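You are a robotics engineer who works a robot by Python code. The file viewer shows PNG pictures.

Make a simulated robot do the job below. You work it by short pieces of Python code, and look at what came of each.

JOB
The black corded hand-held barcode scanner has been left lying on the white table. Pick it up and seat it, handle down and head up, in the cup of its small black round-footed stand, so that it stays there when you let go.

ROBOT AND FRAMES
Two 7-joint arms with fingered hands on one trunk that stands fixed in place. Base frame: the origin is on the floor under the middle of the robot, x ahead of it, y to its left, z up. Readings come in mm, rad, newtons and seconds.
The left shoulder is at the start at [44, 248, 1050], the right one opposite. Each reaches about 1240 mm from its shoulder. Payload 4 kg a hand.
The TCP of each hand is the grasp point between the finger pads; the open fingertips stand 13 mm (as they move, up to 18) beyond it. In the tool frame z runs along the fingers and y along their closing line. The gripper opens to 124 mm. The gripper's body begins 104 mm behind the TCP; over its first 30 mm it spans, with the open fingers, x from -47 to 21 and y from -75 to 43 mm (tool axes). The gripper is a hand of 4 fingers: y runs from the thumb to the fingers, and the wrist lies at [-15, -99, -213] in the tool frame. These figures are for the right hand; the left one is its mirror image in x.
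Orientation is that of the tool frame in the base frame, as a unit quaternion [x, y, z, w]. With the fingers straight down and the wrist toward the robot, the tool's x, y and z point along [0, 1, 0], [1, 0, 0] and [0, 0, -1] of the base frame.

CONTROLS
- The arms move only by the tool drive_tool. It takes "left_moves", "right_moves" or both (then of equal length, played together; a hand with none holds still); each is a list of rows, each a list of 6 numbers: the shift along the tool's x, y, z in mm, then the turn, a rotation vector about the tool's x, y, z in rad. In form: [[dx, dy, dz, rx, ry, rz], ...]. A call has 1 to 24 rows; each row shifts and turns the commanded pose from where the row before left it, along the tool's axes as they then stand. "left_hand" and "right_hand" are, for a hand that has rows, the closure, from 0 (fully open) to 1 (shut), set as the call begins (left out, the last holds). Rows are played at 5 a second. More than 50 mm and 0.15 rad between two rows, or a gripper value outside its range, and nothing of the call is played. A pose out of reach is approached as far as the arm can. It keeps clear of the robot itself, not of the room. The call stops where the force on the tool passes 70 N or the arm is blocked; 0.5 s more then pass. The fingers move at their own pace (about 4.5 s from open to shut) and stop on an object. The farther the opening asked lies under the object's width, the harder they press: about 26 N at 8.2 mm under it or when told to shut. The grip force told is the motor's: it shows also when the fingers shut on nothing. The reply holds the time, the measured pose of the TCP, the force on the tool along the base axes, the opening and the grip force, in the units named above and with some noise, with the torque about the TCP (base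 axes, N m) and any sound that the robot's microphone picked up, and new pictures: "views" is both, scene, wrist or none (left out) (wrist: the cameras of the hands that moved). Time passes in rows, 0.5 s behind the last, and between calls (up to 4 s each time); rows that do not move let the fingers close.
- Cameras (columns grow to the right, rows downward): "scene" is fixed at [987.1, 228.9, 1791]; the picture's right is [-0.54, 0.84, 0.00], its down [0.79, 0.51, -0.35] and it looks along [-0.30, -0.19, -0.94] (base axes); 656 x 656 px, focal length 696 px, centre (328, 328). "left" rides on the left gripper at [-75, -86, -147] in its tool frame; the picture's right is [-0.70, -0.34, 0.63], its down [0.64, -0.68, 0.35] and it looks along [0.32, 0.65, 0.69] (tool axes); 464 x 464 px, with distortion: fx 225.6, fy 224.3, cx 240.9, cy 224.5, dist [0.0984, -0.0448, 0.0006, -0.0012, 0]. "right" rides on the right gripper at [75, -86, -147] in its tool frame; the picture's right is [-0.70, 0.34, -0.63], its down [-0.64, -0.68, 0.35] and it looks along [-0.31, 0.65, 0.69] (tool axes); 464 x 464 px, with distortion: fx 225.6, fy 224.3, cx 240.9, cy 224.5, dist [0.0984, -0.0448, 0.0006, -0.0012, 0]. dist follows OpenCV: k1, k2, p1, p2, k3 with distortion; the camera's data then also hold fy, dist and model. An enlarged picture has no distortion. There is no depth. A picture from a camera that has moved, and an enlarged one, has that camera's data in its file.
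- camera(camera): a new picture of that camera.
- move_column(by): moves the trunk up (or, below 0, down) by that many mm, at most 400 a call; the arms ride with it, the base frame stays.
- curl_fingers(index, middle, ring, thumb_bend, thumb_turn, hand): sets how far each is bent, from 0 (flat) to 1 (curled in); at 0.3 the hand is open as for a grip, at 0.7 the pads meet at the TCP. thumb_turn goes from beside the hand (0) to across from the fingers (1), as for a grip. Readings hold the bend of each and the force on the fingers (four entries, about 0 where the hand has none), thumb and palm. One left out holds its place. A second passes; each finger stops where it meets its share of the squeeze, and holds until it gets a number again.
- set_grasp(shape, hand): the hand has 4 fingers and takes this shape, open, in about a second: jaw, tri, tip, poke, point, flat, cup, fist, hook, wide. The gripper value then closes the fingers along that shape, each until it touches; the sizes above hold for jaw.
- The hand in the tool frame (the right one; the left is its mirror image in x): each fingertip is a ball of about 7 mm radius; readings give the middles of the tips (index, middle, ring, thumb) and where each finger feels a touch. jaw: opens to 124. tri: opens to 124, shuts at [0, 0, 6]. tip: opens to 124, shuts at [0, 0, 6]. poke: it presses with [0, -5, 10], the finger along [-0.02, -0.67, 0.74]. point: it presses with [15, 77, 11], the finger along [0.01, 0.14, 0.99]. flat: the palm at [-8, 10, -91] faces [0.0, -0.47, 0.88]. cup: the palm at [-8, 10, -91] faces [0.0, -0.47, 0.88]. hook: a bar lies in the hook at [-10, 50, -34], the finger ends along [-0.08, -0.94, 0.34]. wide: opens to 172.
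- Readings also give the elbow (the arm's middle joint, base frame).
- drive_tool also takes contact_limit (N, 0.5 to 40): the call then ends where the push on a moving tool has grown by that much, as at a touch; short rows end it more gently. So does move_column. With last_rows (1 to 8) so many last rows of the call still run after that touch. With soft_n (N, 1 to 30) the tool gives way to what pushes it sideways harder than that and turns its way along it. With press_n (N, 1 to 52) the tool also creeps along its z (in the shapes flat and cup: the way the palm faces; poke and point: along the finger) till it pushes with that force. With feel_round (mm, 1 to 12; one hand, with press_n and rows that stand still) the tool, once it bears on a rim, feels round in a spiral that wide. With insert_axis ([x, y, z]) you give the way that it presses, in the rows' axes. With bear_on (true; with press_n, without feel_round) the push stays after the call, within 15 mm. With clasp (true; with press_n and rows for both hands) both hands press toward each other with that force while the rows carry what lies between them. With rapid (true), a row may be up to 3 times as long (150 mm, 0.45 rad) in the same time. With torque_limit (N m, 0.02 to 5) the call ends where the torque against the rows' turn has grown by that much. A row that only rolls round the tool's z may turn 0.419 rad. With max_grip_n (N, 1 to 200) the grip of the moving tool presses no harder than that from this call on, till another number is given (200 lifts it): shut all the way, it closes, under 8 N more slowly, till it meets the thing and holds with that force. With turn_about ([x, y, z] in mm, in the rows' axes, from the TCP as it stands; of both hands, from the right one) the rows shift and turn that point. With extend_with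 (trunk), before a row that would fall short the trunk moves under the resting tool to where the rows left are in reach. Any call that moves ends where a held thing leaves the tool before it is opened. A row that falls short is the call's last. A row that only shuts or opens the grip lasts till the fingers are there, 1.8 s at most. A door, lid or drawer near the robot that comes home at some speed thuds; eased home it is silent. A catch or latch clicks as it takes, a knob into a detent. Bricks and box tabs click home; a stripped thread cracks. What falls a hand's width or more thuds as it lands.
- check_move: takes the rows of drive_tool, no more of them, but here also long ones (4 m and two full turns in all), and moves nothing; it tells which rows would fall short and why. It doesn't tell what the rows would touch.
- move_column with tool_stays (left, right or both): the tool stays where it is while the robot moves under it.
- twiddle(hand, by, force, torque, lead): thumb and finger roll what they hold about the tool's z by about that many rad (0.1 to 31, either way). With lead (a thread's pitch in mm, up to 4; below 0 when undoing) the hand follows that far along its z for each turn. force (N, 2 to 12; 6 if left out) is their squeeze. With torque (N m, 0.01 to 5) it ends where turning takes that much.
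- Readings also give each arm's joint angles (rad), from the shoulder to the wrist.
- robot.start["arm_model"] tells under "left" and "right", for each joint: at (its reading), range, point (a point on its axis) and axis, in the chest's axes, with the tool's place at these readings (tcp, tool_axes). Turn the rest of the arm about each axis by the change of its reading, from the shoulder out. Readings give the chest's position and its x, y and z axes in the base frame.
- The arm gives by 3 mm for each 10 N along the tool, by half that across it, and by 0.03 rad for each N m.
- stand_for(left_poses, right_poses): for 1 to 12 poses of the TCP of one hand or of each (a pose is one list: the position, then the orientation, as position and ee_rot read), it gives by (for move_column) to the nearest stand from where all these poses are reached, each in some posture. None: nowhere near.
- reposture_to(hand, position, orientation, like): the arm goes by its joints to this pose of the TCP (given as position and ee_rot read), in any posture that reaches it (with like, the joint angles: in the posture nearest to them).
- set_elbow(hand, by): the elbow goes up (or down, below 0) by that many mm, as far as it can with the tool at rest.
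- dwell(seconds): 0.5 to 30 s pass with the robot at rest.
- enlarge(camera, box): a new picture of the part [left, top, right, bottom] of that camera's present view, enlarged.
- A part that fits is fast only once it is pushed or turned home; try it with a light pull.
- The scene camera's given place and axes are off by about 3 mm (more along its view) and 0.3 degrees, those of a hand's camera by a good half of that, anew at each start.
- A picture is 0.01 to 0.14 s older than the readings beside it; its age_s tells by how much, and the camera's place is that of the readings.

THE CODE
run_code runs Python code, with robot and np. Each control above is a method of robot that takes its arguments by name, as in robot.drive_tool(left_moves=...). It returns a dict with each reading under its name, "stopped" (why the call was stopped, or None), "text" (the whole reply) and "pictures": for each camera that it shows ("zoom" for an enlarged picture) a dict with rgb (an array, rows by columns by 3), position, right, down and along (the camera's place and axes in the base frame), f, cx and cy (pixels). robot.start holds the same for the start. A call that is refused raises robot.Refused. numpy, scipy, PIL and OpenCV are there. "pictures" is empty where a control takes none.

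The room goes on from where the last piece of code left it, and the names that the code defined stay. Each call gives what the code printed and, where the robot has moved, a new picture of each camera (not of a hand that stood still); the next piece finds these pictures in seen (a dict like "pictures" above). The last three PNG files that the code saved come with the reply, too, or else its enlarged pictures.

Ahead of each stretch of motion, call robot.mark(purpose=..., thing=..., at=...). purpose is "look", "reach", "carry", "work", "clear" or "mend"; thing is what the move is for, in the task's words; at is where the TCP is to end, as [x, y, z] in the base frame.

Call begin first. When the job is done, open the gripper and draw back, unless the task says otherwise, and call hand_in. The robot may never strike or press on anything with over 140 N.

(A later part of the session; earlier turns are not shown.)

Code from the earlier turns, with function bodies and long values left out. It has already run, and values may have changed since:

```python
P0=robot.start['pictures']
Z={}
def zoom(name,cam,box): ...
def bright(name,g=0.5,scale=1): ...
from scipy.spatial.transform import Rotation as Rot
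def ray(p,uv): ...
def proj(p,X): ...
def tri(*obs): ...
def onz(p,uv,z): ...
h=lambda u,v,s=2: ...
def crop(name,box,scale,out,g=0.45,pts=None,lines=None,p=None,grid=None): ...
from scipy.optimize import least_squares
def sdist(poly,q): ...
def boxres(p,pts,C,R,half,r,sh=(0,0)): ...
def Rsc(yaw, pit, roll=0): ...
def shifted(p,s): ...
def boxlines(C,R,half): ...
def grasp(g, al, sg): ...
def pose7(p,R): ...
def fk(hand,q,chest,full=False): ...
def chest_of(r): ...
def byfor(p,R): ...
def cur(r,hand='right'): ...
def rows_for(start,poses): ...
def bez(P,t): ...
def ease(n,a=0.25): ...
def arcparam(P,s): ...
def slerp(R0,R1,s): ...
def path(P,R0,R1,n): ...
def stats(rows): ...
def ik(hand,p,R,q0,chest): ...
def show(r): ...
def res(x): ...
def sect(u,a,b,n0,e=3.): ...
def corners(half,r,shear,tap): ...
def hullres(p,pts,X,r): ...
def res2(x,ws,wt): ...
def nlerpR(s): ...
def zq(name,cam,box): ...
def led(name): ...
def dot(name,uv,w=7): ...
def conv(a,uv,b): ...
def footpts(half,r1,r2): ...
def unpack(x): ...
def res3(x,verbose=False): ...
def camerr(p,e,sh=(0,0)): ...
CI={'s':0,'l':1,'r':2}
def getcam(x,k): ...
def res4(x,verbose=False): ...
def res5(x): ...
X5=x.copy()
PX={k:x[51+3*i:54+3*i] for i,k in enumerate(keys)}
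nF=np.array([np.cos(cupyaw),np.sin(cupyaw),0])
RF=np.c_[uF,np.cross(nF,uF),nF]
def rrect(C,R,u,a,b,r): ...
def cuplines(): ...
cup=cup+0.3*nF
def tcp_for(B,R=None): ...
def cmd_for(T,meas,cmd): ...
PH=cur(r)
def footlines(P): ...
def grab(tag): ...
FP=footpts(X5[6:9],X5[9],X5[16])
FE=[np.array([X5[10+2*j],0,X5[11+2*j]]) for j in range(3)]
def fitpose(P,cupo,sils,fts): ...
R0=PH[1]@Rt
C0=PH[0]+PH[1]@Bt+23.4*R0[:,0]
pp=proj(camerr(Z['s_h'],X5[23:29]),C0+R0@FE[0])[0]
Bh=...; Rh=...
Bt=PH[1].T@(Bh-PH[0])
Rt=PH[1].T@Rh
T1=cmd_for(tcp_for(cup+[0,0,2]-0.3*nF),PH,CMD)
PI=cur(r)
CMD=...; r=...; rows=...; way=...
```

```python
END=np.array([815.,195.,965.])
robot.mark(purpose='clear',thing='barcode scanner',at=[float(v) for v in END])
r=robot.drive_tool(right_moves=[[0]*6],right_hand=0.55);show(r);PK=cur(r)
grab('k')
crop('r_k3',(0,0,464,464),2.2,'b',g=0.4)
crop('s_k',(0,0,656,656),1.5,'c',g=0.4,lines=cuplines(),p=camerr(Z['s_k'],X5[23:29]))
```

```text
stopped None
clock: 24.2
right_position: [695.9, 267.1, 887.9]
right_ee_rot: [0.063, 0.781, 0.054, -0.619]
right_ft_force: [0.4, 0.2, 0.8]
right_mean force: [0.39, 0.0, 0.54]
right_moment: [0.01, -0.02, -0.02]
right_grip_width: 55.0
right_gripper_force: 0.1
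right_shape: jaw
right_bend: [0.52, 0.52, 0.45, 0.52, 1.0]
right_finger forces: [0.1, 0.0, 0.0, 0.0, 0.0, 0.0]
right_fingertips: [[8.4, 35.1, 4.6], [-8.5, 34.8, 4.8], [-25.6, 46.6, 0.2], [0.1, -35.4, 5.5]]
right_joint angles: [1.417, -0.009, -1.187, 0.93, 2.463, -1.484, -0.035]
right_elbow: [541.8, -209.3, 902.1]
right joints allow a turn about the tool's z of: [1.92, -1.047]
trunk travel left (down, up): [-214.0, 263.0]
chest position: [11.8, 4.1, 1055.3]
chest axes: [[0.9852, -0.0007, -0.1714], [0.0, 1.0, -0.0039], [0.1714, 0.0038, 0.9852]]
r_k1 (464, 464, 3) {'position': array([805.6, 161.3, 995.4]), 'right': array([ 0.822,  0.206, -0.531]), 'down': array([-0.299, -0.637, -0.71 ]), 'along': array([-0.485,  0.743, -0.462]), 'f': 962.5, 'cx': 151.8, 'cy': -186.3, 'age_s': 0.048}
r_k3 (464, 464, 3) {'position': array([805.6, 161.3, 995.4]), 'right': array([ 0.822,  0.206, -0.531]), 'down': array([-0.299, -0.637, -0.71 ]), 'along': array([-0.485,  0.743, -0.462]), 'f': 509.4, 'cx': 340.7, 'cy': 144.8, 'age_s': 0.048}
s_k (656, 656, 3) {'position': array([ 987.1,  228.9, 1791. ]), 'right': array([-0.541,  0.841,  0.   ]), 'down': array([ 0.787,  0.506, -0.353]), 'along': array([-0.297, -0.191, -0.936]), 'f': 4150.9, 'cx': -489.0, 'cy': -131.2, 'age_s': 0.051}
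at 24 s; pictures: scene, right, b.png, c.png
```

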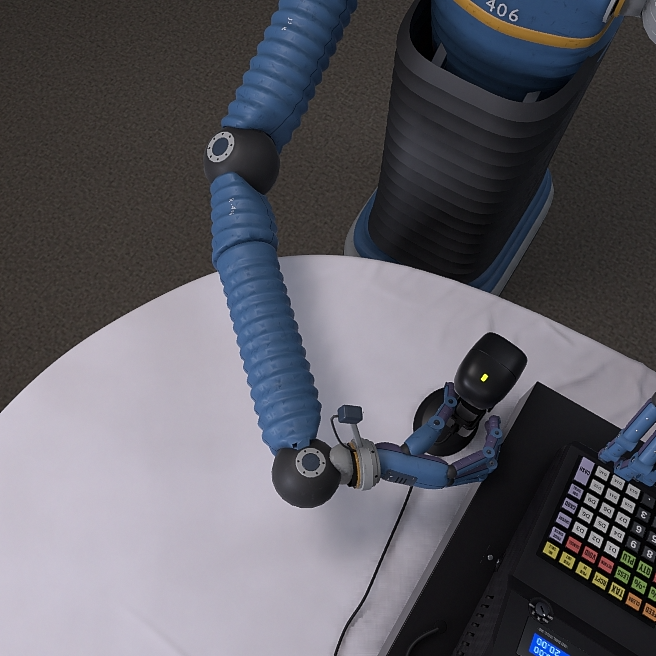

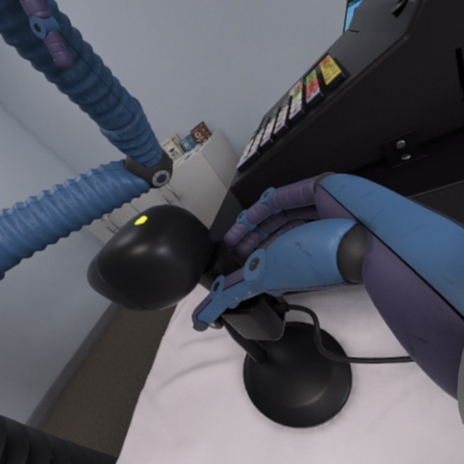

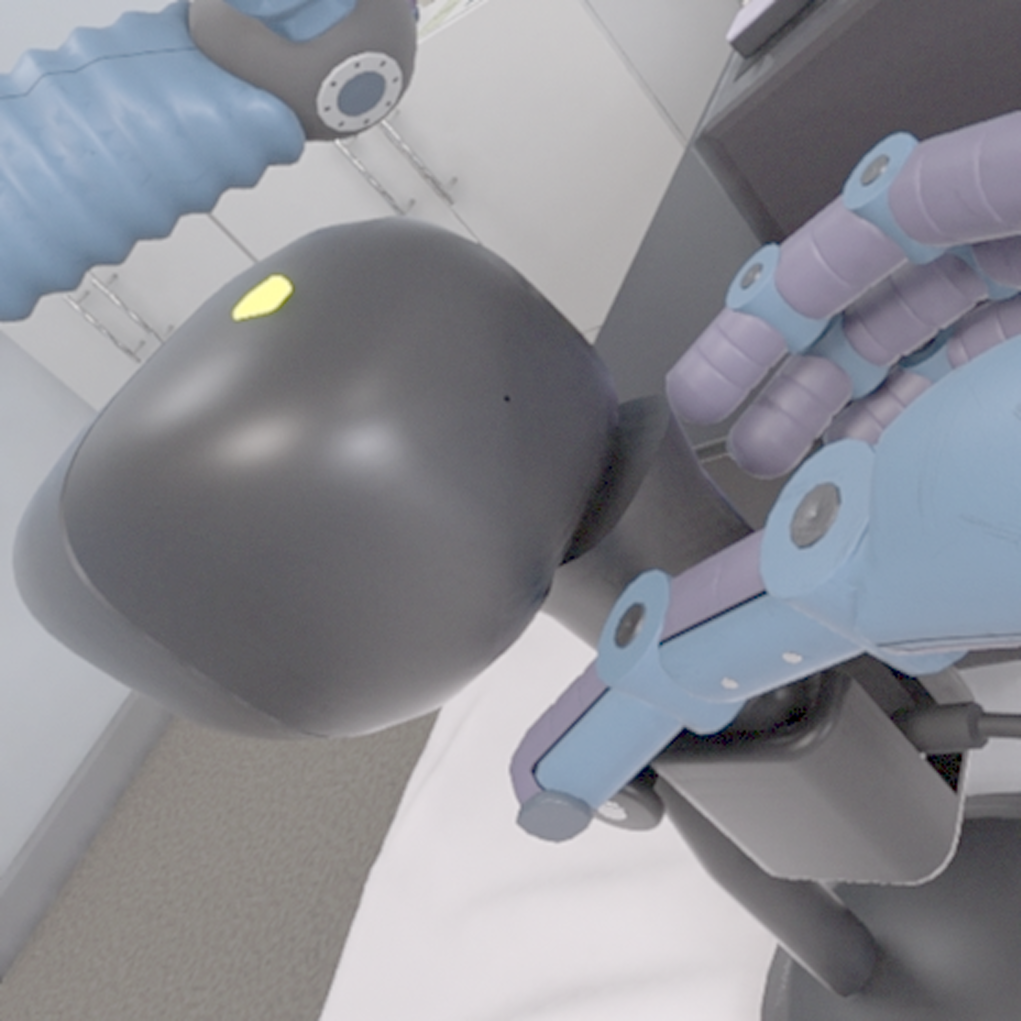

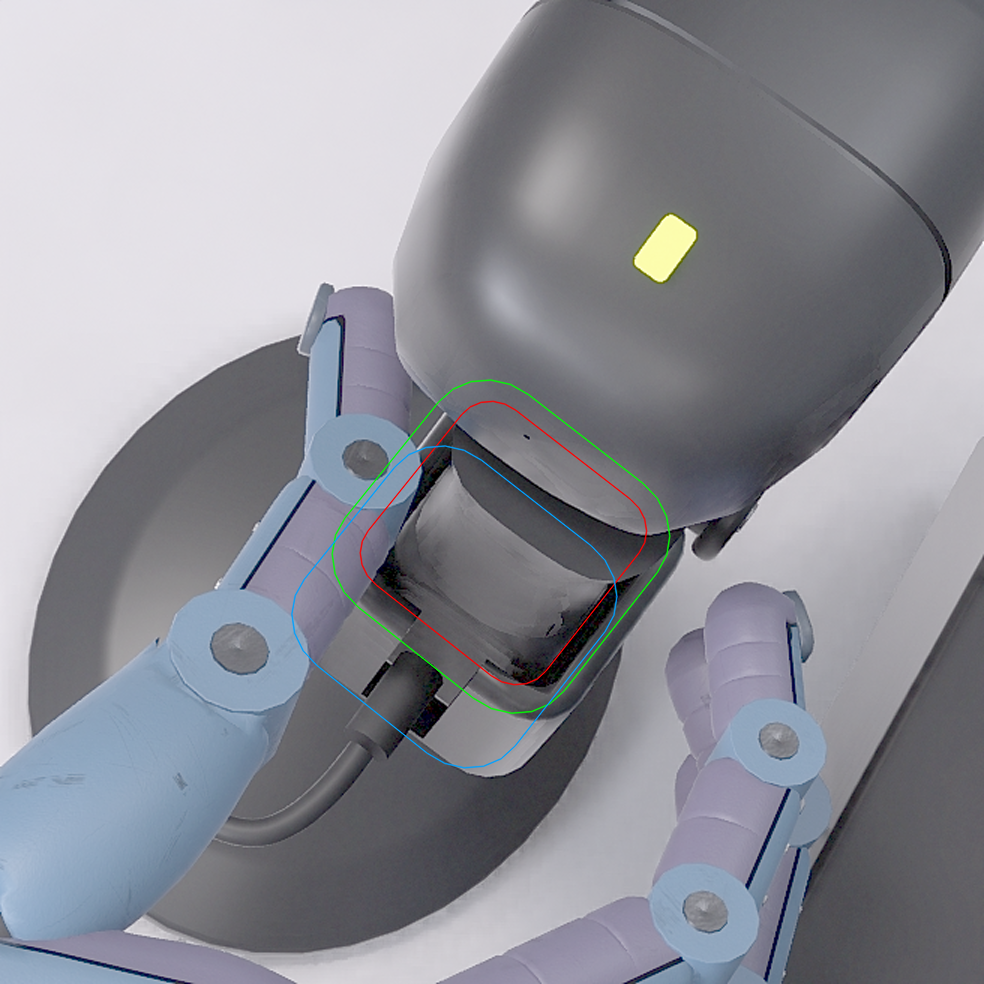

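```python
back=-PK[1][:,2].copy();back[2]=0.2;back/=np.linalg.norm(back)
END=np.array([815.,195.,965.])
Pc=[PK[0],PK[0]+55*back,PK[0]+85*back,END]
n=12;s=ease(n,0.3);t=arcparam(Pc,s)
sm=lambda a:np.clip(a,0,1)**2*(3-2*np.clip(a,0,1))
way=[(bez(Pc,a),Rot.from_euler('z',-np.radians(32)*sm((b-0.2)/0.8)).as_matrix()@PK[1]) for a,b in zip(t,s)]
rows=rows_for(PK,way);print(stats(rows))
tips=np.array(r['right_fingertips'])
for p,R in way[:8]: print(((p+tips[[0,3]]@R.T-cup)@RF).round().tolist())
c=robot.check_move(right_moves=rows)['text'];print(c)
if c.startswith('every'):
    robot.mark(purpose='clear',thing='barcode scanner',at=[float(v) for v in END])
    r=robot.drive_tool(right_moves=rows);show(r)
    zq('s_e','scene',[410,350,520,460]);print(led('s_k'),led('s_e'))
```

```text
(np.float64(17.852120547258693), np.float64(0.10943647169451369))
[[35.0, -35.0, 5.0], [26.0, 36.0, 4.0]]
[[37.0, -35.0, 16.0], [28.0, 36.0, 15.0]]
[[41.0, -34.0, 31.0], [32.0, 37.0, 30.0]]
[[45.0, -32.0, 49.0], [37.0, 39.0, 46.0]]
[[52.0, -28.0, 67.0], [43.0, 42.0, 60.0]]
[[60.0, -23.0, 85.0], [52.0, 47.0, 72.0]]
[[70.0, -15.0, 102.0], [61.0, 52.0, 81.0]]
[[81.0, -5.0, 118.0], [72.0, 59.0, 89.0]]
every row is in reach
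right fingertips at the last pose, as now bent (base frame): [[833.0, 225.0, 974.0], [836.0, 223.0, 957.0], [850.0, 226.0, 943.0], [787.0, 171.0, 965.0]]
stopped None
clock: 27.1
right_position: [815.1, 194.8, 967.5]
right_ee_rot: [0.274, 0.737, 0.223, -0.577]
right_ft_force: [-0.3, 0.0, -0.4]
right_moment: [-0.01, 0.03, -0.02]
right_grip_width: 54.7
right_gripper_force: 0.0
right_shape: jaw
right_bend: [0.52, 0.52, 0.52, 0.52, 1.0]
right_finger forces: [0.0, 0.0, 0.0, 0.0, 0.0, 0.0]
right_fingertips: [[8.4, 35.1, 4.6], [-8.5, 34.8, 4.8], [-25.3, 36.0, 0.6], [0.1, -35.4, 5.5]]
right_joint angles: [1.487, 0.237, -1.182, 1.115, 2.447, -1.019, 0.166]
right_elbow: [541.7, -337.6, 935.2]
right joints allow a turn about the tool's z of: [1.92, -1.396]
trunk travel left (down, up): [-214.0, 263.0]
chest position: [11.9, 4.1, 1055.2]
chest axes: [[0.9851, -0.0006, -0.172], [0.0001, 1.0, -0.0028], [0.172, 0.0027, 0.9851]]
s_e (656, 656, 3) {'position': array([ 987.1,  228.9, 1791. ]), 'right': array([-0.541,  0.841,  0.   ]), 'down': array([ 0.787,  0.506, -0.353]), 'along': array([-0.297, -0.191, -0.936]), 'f': 4150.9, 'cx': -489.0, 'cy': -131.2, 'age_s': 0.029}
(np.float64(443.1764705882353), np.float64(165.08871745419478)) (np.float64(443.1764705882353), np.float64(165.08871745419478))
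at 27 s; pictures: scene, right, 163_zoom.png
```

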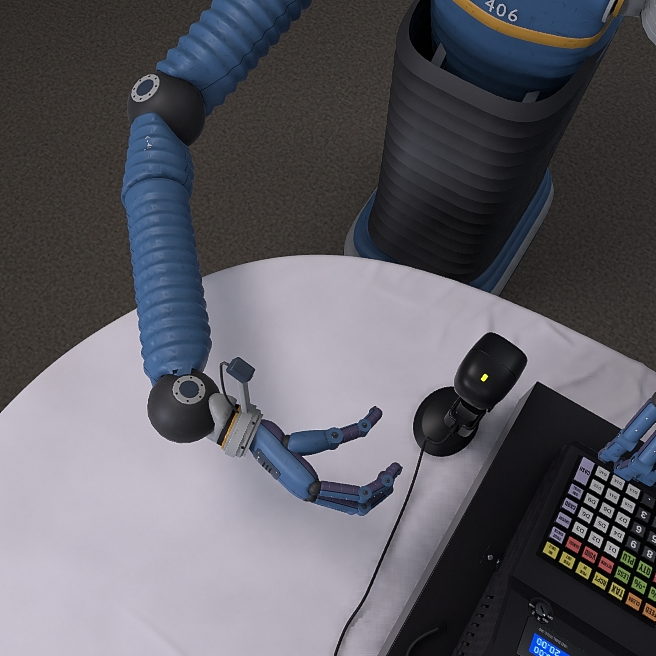

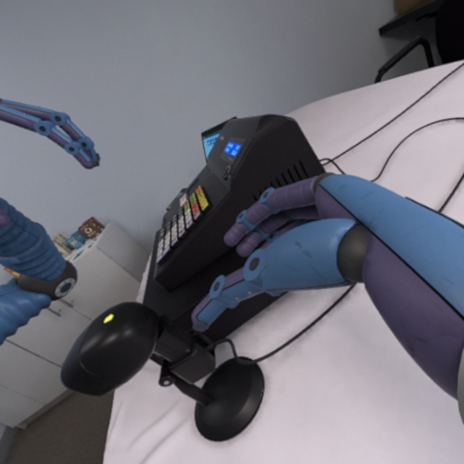

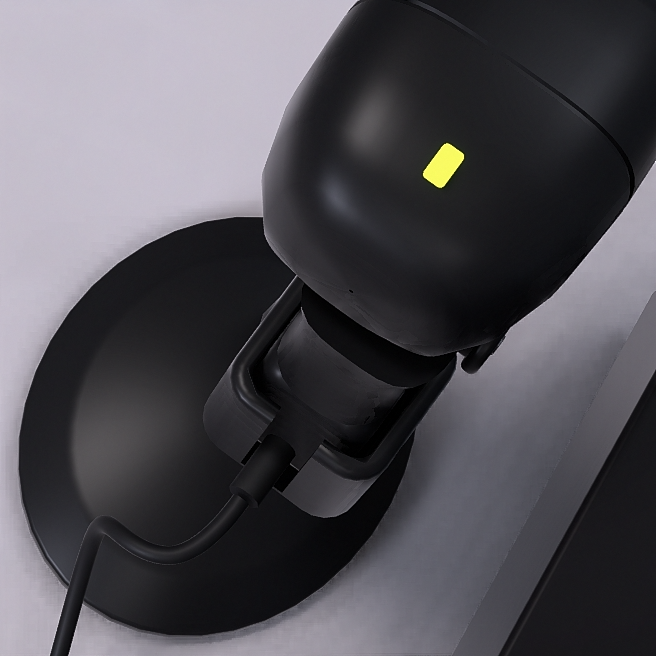

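```python
zq('r_e','right',[55,245,270,460])
crop('r_e',(0,0,464,464),2.2,'a',g=0.45)
ce=lambda k:camerr(Z[k],X5[23+6*CI[k[0]]:29+6*CI[k[0]]])
zq('l_e','left',[384,200,464,280])
X,e=tri(*[(ce(k),led(k)) for k in('r_e','s_e','l_e')]);print(RF.T@(X-cup),e,'seated would be',-41.4+23.4+FE[1][0])
print('slot corner now',onz(ce('s_e'),h(412,733,1.5),819),'before',PX['ob+'])
```

```text
r_e (464, 464, 3) {'position': array([ 851.9,   46. , 1072.2]), 'right': array([ 0.811, -0.257, -0.525]), 'down': array([-0.584, -0.384, -0.715]), 'along': array([-0.017,  0.887, -0.462]), 'f': 506.1, 'cx': 398.4, 'cy': -44.2, 'age_s': 0.027}
l_e (464, 464, 3) {'position': array([ 576.3,  330.2, 1247.6]), 'right': array([-0.338, -0.697, -0.633]), 'down': array([-0.682,  0.645, -0.345]), 'along': array([ 0.649,  0.315, -0.693]), 'f': 1342.2, 'cx': -813.1, 'cy': 142.6, 'age_s': 0.048}
[ 99.719   7.506 -15.64 ] [0.717 1.057 0.858] seated would be 100.20926926268532
slot corner now [710.842 272.551 819.   ] before [711.419 271.248 818.921]
at 27 s; pictures: a.png
```

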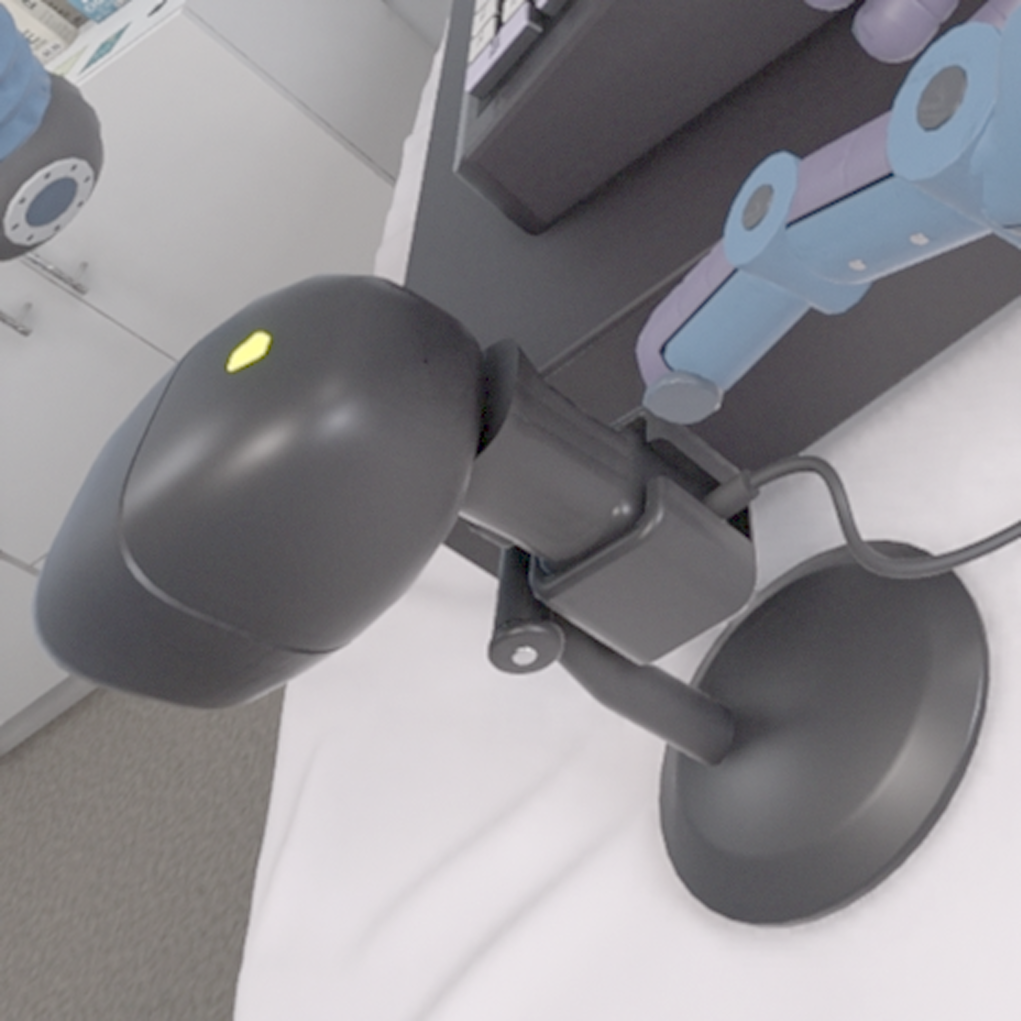

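Request:
hand_in()

```text
Handed in.
```

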